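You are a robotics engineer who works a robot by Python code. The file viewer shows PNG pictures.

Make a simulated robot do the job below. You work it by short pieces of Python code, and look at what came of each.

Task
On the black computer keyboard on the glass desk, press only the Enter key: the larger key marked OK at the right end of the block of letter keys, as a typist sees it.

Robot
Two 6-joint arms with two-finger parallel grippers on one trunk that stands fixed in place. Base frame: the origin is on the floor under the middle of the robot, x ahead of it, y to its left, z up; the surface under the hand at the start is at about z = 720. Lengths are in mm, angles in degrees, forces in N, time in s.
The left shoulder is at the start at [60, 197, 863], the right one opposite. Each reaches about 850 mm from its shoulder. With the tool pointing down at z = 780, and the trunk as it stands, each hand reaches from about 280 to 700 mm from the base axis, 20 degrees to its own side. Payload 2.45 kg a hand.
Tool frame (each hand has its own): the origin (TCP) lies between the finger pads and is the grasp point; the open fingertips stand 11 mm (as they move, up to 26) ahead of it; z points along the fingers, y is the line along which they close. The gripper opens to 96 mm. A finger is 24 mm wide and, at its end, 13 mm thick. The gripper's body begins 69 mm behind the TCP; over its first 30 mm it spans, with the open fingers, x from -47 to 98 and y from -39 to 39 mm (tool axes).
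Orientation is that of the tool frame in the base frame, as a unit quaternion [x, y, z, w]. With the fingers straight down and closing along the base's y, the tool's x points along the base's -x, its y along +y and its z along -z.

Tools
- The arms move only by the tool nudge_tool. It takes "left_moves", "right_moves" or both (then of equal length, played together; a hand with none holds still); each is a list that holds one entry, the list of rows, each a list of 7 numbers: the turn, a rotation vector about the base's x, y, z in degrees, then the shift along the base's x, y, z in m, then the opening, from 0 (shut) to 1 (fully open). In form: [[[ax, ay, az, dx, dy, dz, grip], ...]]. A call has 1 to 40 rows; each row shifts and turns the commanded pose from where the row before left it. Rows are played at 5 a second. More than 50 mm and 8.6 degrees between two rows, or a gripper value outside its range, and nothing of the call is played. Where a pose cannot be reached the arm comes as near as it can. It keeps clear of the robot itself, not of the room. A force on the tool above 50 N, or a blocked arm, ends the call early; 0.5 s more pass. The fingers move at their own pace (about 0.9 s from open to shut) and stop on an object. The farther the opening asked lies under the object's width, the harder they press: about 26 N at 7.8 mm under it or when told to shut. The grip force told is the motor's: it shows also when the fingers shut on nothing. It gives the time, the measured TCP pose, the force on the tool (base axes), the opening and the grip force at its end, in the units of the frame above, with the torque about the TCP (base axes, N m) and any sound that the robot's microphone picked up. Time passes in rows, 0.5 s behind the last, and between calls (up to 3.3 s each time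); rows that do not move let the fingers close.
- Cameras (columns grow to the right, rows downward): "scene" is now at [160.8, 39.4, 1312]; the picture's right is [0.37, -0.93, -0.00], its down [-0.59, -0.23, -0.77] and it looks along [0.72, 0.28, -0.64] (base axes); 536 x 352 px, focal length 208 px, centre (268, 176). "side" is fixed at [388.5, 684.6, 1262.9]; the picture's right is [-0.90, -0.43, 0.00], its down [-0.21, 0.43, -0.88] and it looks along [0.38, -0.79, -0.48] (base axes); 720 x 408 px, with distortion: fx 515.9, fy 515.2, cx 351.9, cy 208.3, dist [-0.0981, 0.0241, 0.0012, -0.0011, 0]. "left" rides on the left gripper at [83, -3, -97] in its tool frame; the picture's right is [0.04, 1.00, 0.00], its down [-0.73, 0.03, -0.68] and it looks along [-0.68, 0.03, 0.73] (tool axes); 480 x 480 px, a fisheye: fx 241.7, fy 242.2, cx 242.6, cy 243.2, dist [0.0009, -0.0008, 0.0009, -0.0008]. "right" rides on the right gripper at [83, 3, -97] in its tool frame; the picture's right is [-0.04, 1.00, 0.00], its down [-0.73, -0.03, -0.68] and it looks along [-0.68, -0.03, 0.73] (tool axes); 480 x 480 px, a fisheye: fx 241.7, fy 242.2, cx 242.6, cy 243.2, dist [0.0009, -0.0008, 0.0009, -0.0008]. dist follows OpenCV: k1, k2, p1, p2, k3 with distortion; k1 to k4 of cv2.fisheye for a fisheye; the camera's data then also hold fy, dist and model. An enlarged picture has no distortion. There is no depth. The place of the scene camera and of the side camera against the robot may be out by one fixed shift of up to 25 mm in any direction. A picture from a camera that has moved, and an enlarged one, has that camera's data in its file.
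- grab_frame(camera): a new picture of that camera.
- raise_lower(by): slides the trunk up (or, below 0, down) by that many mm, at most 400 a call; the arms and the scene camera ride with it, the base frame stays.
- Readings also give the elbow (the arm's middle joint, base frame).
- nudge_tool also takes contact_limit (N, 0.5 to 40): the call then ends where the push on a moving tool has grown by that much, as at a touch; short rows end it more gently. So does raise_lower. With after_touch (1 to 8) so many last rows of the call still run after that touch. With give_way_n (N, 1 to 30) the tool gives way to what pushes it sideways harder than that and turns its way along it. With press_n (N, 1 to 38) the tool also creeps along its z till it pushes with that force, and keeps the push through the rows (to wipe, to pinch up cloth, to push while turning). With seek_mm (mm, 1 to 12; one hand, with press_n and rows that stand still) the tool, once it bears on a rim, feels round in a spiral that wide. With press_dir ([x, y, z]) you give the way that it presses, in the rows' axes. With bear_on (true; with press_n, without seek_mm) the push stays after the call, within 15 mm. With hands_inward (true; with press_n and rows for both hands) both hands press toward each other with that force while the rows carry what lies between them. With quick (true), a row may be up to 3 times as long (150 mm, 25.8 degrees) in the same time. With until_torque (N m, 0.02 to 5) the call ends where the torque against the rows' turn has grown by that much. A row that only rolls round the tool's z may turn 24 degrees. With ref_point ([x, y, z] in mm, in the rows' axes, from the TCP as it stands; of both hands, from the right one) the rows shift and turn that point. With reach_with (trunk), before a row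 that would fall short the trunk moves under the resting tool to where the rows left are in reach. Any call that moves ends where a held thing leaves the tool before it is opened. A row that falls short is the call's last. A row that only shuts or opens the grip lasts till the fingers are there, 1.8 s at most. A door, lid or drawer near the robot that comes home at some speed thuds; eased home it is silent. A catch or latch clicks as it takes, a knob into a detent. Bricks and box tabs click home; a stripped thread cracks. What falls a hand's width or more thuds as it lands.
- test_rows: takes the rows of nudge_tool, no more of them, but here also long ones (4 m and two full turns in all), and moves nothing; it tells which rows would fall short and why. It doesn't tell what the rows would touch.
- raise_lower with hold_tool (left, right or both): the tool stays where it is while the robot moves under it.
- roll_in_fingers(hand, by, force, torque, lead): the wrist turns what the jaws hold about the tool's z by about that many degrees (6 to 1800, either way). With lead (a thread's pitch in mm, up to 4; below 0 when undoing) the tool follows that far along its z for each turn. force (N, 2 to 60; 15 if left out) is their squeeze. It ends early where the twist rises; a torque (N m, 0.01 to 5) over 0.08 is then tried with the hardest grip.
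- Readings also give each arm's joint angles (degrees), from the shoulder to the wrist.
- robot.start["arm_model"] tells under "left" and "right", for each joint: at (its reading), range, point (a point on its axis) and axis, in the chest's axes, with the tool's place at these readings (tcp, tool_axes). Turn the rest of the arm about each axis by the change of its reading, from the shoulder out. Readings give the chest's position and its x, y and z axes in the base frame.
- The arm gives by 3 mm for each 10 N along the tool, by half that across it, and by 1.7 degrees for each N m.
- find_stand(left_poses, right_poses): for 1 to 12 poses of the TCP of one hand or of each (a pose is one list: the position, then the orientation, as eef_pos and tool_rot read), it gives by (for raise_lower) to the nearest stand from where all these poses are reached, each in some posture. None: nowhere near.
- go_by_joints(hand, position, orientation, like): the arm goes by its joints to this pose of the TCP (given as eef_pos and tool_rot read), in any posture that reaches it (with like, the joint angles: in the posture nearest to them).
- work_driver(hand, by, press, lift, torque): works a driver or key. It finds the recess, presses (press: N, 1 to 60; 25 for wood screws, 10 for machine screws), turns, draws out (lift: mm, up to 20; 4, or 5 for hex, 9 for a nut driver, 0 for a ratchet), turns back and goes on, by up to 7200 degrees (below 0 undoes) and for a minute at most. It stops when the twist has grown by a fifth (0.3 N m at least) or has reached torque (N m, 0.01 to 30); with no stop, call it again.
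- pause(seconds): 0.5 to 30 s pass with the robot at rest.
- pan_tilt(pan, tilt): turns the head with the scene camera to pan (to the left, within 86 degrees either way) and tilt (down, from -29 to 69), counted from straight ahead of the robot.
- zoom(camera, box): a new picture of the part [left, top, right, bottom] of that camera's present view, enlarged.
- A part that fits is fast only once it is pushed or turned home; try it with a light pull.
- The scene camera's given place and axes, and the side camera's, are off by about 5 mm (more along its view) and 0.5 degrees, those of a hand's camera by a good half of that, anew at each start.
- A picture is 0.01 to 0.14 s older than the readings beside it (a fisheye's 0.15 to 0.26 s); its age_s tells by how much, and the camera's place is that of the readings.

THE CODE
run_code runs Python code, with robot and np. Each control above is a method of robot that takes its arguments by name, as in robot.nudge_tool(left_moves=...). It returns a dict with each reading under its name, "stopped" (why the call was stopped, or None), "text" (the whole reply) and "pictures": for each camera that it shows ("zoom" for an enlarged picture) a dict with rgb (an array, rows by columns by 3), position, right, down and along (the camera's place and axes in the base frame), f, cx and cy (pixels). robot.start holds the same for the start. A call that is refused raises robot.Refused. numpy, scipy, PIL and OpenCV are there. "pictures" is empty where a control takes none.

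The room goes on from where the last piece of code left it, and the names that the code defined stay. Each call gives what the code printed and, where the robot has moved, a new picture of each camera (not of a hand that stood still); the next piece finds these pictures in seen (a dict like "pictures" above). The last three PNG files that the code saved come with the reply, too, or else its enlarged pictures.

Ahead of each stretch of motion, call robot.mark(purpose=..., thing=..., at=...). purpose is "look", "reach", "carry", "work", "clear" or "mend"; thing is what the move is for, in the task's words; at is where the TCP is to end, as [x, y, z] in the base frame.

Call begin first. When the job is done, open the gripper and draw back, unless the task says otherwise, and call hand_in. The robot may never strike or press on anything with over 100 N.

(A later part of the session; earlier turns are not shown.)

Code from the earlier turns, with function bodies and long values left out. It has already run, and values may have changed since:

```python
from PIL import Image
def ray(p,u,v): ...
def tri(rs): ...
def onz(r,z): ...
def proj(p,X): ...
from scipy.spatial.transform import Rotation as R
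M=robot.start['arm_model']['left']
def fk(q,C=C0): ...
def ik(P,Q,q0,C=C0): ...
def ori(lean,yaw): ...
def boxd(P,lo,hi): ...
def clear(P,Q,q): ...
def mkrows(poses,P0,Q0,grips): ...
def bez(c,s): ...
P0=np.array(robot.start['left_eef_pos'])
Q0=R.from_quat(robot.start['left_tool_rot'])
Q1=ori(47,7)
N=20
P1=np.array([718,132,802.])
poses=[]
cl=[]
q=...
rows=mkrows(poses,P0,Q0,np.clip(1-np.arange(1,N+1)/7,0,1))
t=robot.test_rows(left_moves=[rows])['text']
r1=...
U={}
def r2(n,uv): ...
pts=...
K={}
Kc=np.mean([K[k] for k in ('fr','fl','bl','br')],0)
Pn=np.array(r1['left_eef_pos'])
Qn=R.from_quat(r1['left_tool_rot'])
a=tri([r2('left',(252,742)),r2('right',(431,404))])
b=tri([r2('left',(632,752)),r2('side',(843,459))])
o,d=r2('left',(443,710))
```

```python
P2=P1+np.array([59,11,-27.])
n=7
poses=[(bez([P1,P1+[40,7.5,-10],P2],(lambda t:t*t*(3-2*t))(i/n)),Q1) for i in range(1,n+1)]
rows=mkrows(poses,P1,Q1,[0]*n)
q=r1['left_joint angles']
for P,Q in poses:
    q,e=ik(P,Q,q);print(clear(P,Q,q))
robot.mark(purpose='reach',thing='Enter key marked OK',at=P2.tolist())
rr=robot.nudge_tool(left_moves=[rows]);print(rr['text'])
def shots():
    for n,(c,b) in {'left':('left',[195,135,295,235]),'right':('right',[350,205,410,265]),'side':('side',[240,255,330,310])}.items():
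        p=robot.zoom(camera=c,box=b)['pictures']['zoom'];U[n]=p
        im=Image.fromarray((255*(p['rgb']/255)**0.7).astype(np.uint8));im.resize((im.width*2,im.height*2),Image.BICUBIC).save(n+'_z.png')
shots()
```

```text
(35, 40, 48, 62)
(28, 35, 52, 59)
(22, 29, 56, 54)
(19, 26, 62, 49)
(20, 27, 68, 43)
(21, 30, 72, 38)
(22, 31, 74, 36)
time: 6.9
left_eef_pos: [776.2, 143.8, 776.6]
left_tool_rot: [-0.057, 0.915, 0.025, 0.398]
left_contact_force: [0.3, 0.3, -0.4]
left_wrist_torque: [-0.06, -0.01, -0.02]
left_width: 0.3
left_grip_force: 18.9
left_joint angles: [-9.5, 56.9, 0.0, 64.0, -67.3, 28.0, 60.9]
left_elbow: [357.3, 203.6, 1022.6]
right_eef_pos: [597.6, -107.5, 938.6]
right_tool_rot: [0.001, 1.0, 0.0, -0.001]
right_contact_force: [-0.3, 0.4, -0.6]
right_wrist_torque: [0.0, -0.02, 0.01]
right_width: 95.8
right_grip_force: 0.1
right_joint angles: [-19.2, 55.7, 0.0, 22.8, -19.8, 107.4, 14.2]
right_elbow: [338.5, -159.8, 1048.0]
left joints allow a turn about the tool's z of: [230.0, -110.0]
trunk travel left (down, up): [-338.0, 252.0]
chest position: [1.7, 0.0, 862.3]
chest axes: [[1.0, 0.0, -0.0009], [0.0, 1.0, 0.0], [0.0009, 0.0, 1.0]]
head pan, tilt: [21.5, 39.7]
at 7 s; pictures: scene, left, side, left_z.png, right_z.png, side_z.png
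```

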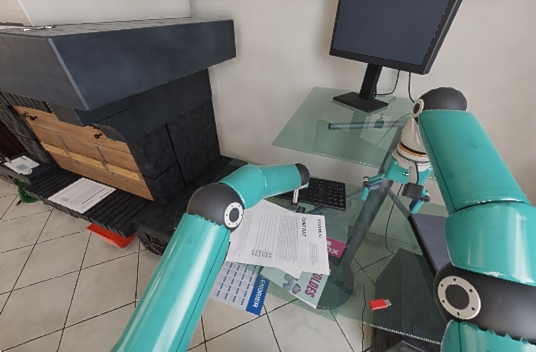

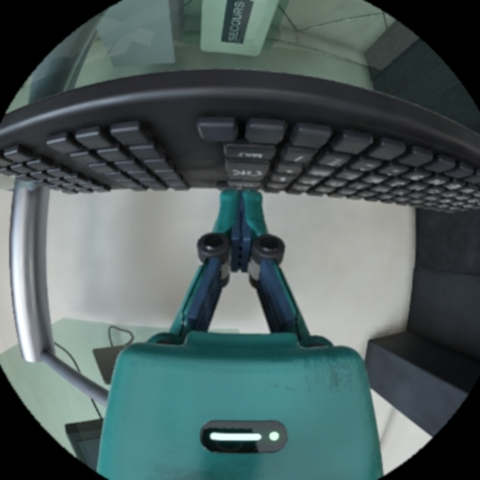

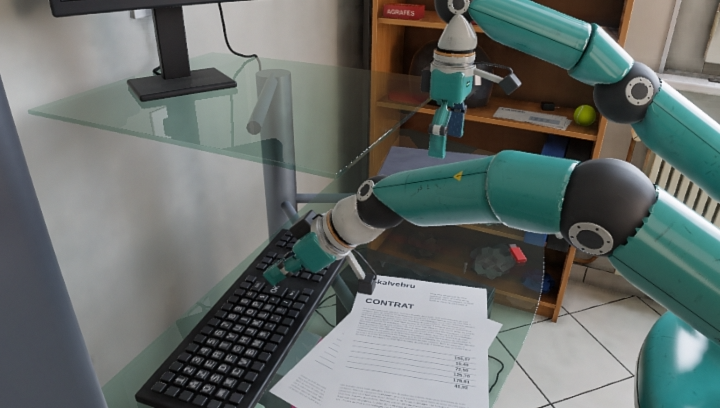

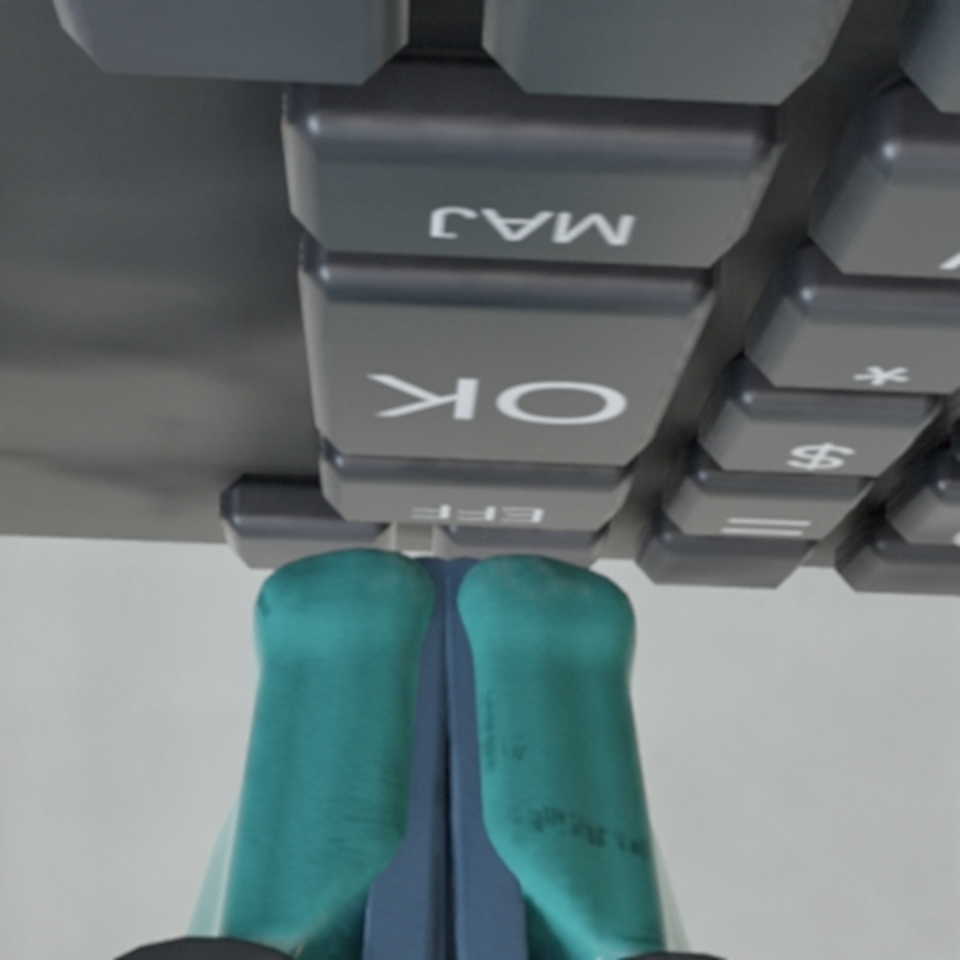

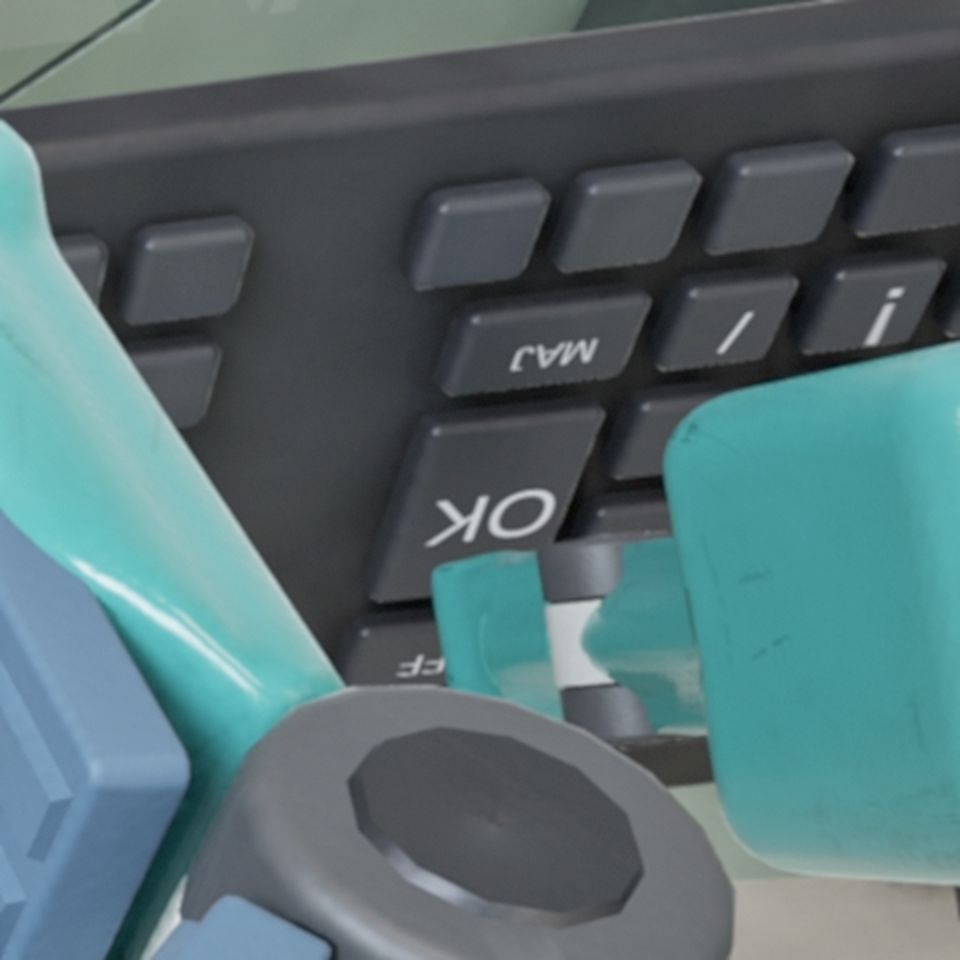

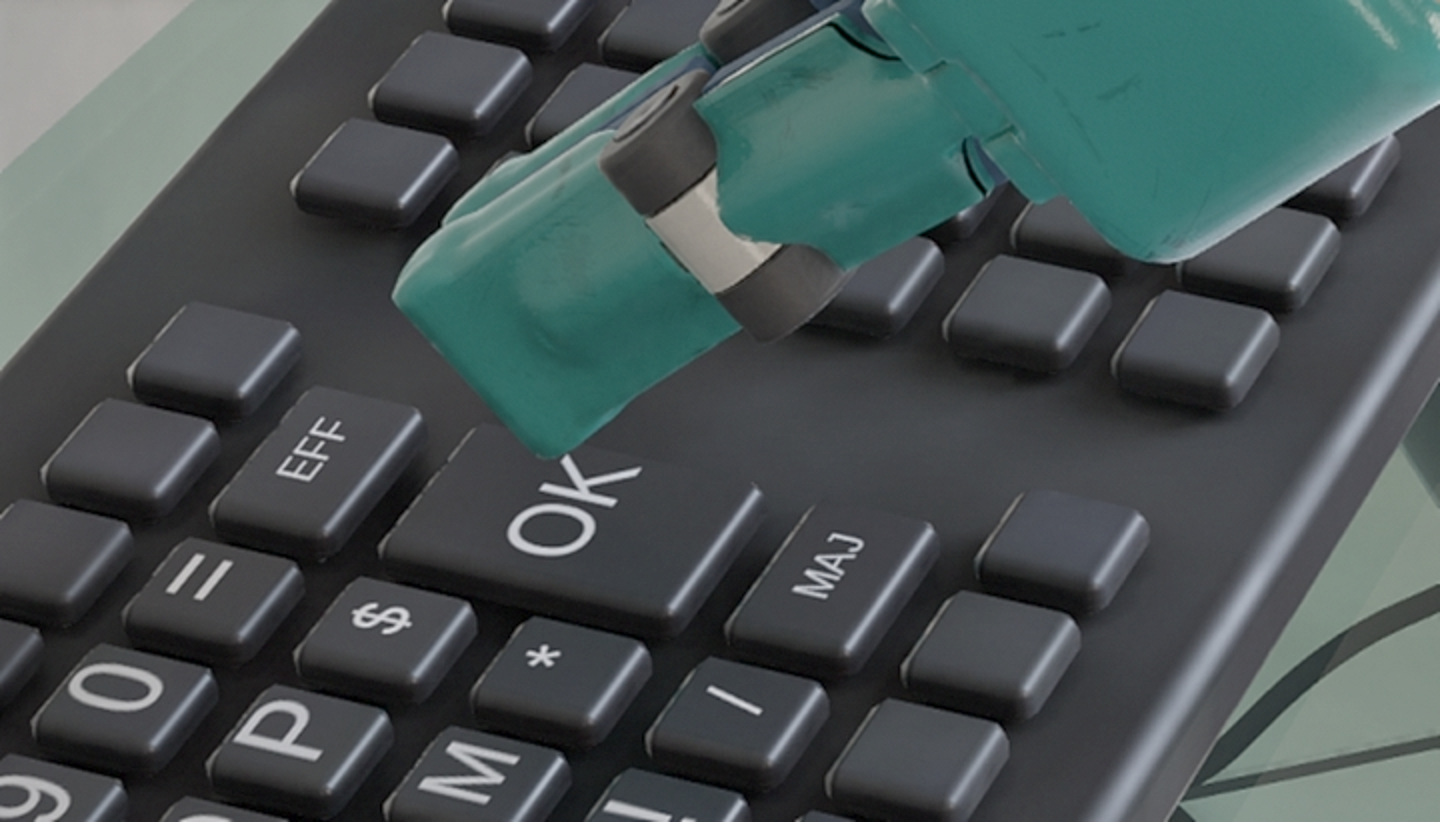

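```python
robot.mark(purpose='work',thing='Enter key marked OK',at=[776.5,143.5,762])
rows=[[0,0,0,0,0,-.0035,0]]*2+[[0,0,0,0,0,-.0012,0]]*11+[[0,0,0,0,0,.007,0]]*2
r3=robot.nudge_tool(left_moves=[rows],contact_limit=4.5,after_touch=2);print(r3['stopped']);print(r3['text'])
shots()
```

```text
None
time: 10.5
left_eef_pos: [774.7, 142.4, 776.1]
left_tool_rot: [-0.057, 0.915, 0.025, 0.398]
left_contact_force: [0.4, -0.7, 0.0]
left_wrist_torque: [0.0, 0.02, 0.03]
left_width: 0.3
left_grip_force: 18.5
left_joint angles: [-9.5, 56.6, 0.0, 64.7, -68.1, 27.9, 61.8]
left_elbow: [355.7, 206.3, 1024.7]
right_eef_pos: [597.5, -107.5, 938.7]
right_tool_rot: [0.001, 1.0, 0.0, -0.001]
right_contact_force: [-0.5, 0.3, -0.3]
right_wrist_torque: [0.01, -0.02, 0.01]
right_width: 95.8
right_grip_force: 0.0
right_joint angles: [-19.2, 55.7, 0.0, 22.8, -19.8, 107.4, 14.2]
right_elbow: [338.5, -159.8, 1048.0]
left joints allow a turn about the tool's z of: [230.0, -110.0]
a touch in row 12; it went on from row 14
trunk travel left (down, up): [-338.0, 252.0]
chest position: [1.6, 0.0, 862.2]
chest axes: [[1.0, 0.0, -0.0008], [0.0, 1.0, 0.0], [0.0008, 0.0, 1.0]]
head pan, tilt: [21.5, 39.7]
heard: click
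at 11 s; pictures: scene, side, left_z.png, right_z.png, side_z.png
```

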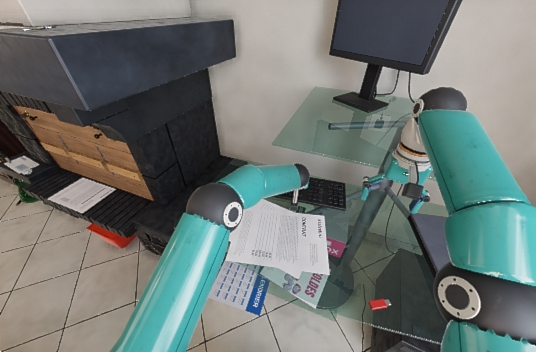

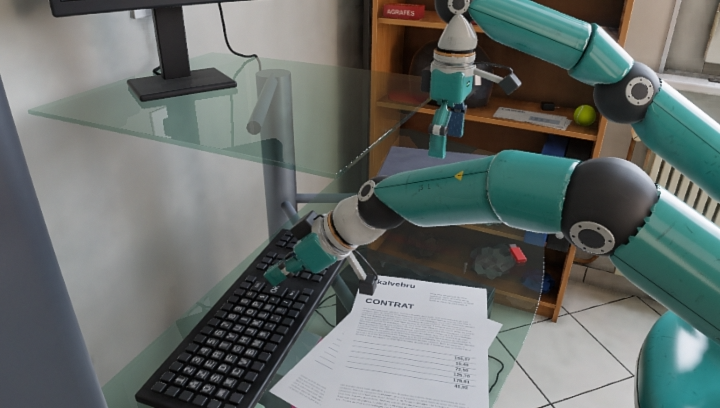

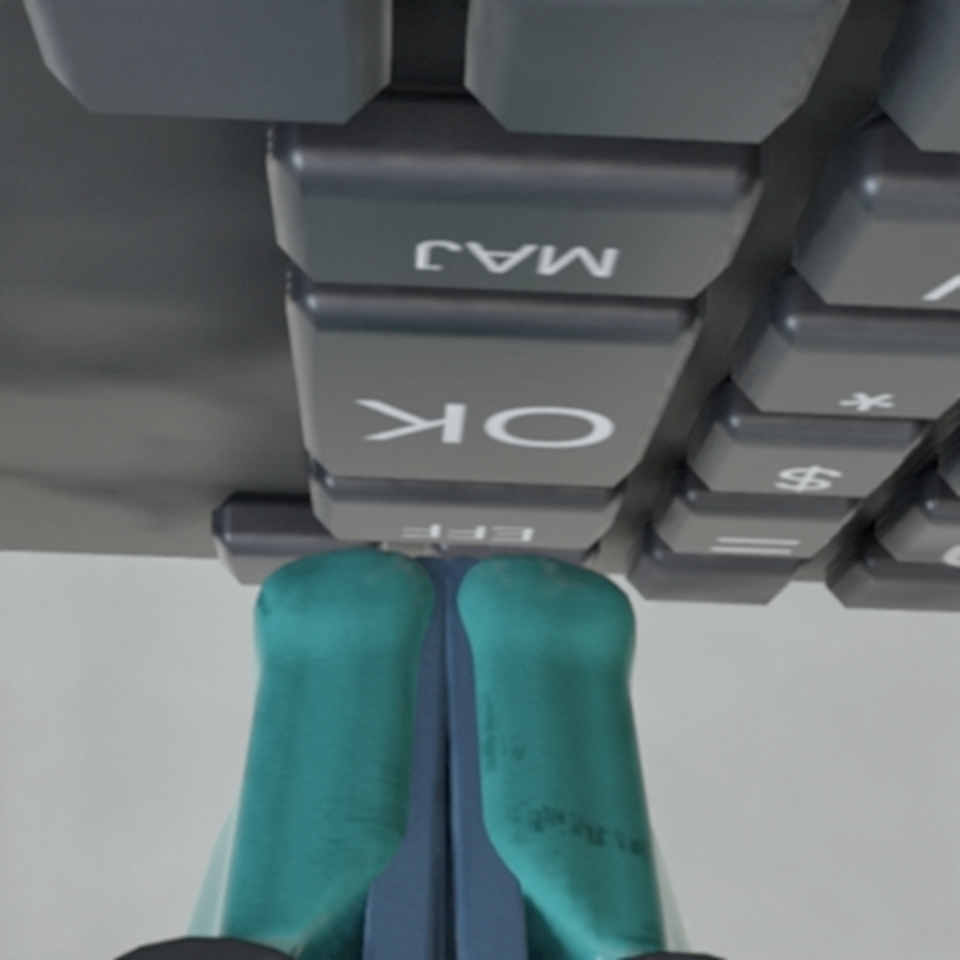

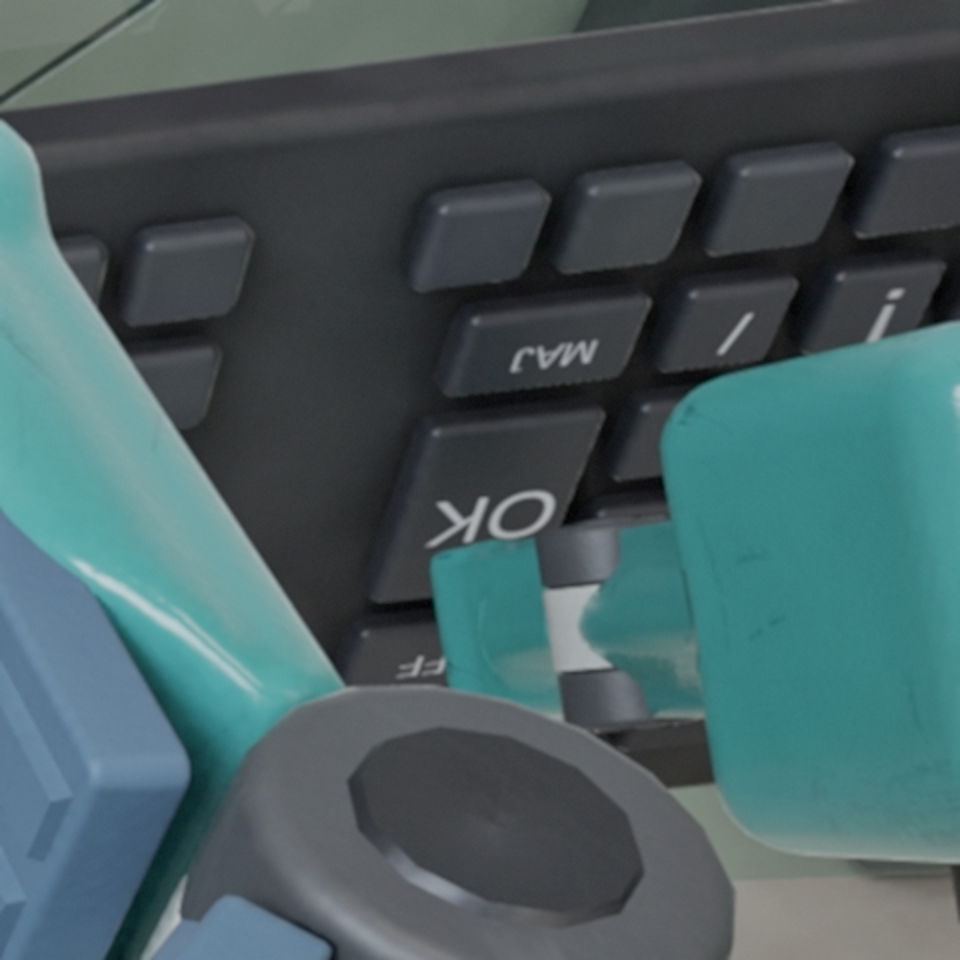

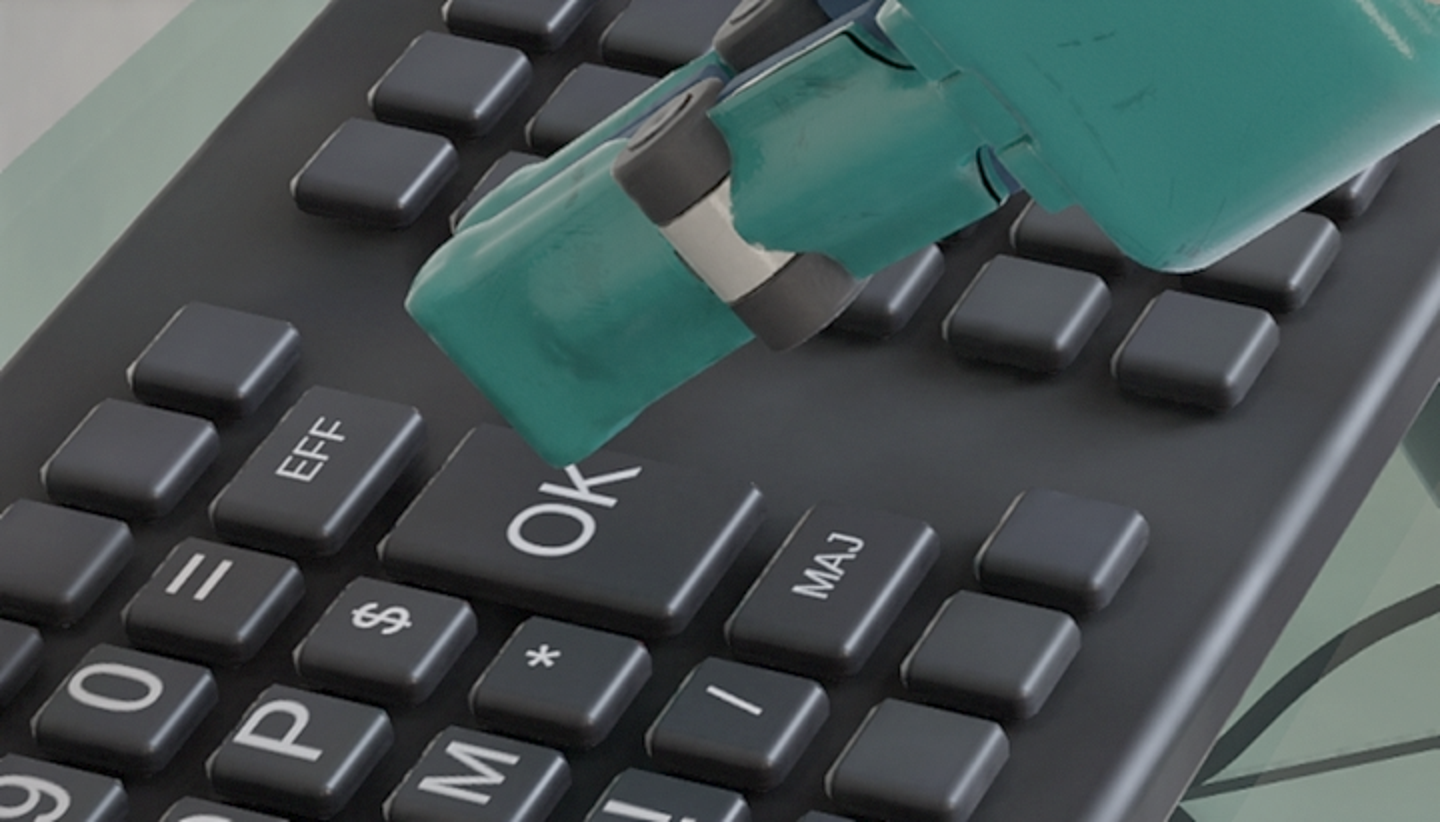

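```python
Pa=np.array(r3['left_eef_pos']);Pb=np.array([610,150,845.])
n=12
poses=[(bez([Pa,Pa+[-70,0,25],Pb],(lambda t:t*t*(3-2*t))(i/n)),Q1) for i in range(1,n+1)]
rows=mkrows(poses,Pa,Q1,np.clip((np.arange(1,n+1)-5)/5,0,1))
q=r3['left_joint angles'];cl=[]
for P,Q in poses:
    q,e=ik(P,Q,q);cl.append(clear(P,Q,q))
print(cl,q.round())
t=robot.test_rows(left_moves=[rows])['text'];print(t)
if 'every row' in t and np.min(cl)>=18:
    robot.mark(purpose='clear',thing='Enter key marked OK',at=Pb.tolist())
    r4=robot.nudge_tool(left_moves=[rows]);print(r4['text'])
    robot.zoom(camera='side',box=[200,220,360,340])
```

```text
[(22, 31, 72, 38), (23, 30, 69, 41), (25, 32, 65, 46), (30, 37, 59, 52), (40, 45, 52, 59), (55, 52, 43, 67), (72, 60, 38, 76), (90, 68, 44, 85), (107, 79, 51, 93), (122, 89, 56, 100), (132, 97, 60, 105), (136, 100, 61, 106)] [-16.  27.   0. 110. -93.  30.  94.]
every row is in reach
time: 13.3
left_eef_pos: [610.4, 149.5, 845.8]
left_tool_rot: [-0.058, 0.915, 0.023, 0.399]
left_contact_force: [-0.3, 0.4, -0.8]
left_wrist_torque: [-0.02, -0.03, 0.01]
left_width: 95.8
left_grip_force: 0.1
left_joint angles: [-15.6, 26.3, 0.0, 109.6, -92.2, 29.9, 93.8]
left_elbow: [233.2, 251.0, 1146.1]
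right_eef_pos: [597.4, -107.6, 938.7]
right_tool_rot: [0.001, 1.0, 0.0, -0.001]
right_contact_force: [1.1, -0.4, -0.9]
right_wrist_torque: [-0.01, 0.04, 0.01]
right_width: 95.8
right_grip_force: 0.1
right_joint angles: [-19.2, 55.7, 0.0, 22.8, -19.8, 107.4, 14.3]
right_elbow: [338.5, -159.8, 1048.0]
left joints allow a turn about the tool's z of: [260.0, -80.0]
trunk travel left (down, up): [-338.0, 252.0]
chest position: [1.5, 0.0, 862.3]
chest axes: [[1.0, 0.0, -0.0007], [0.0, 1.0, 0.0001], [0.0007, -0.0001, 1.0]]
head pan, tilt: [21.5, 39.7]
at 13 s; pictures: scene, left, side, 045_zoom.png
```

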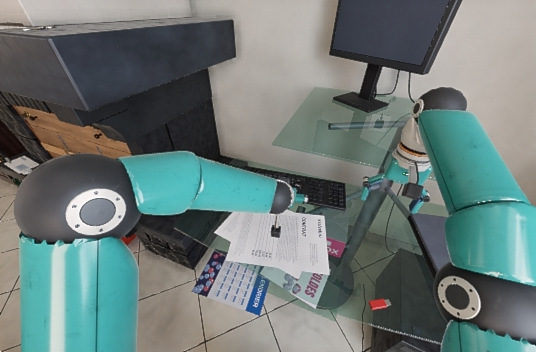

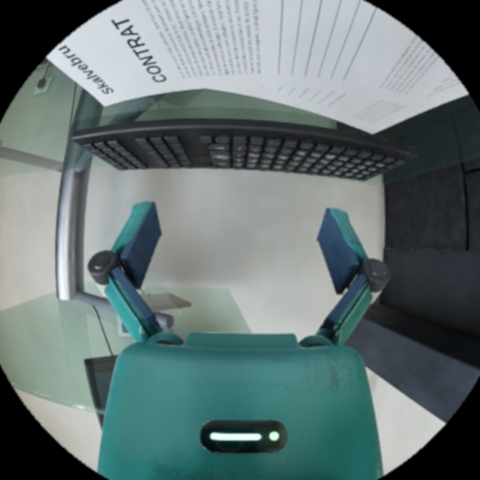

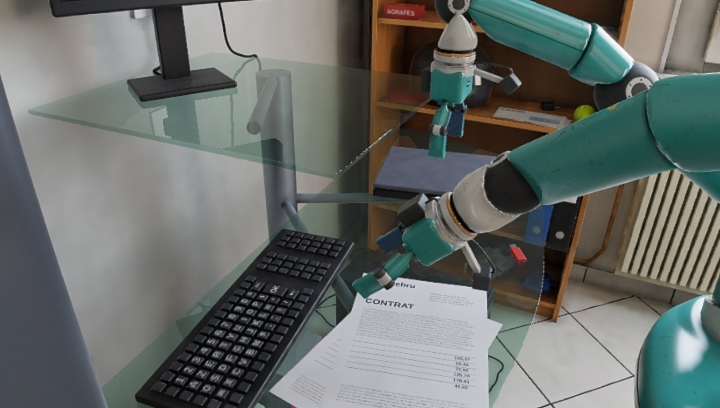

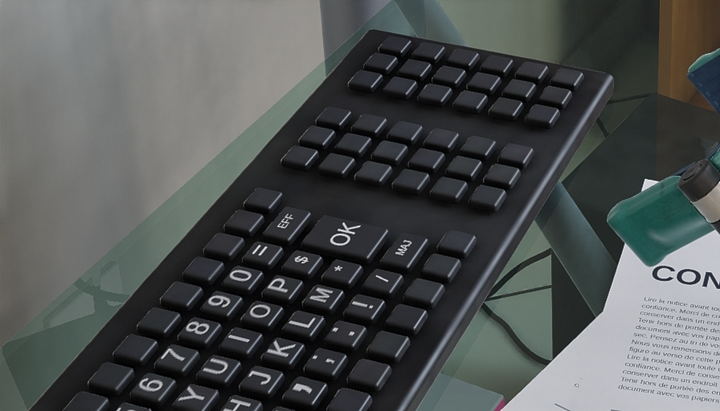

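Request:
hand_in()

```text
Handed in.
```

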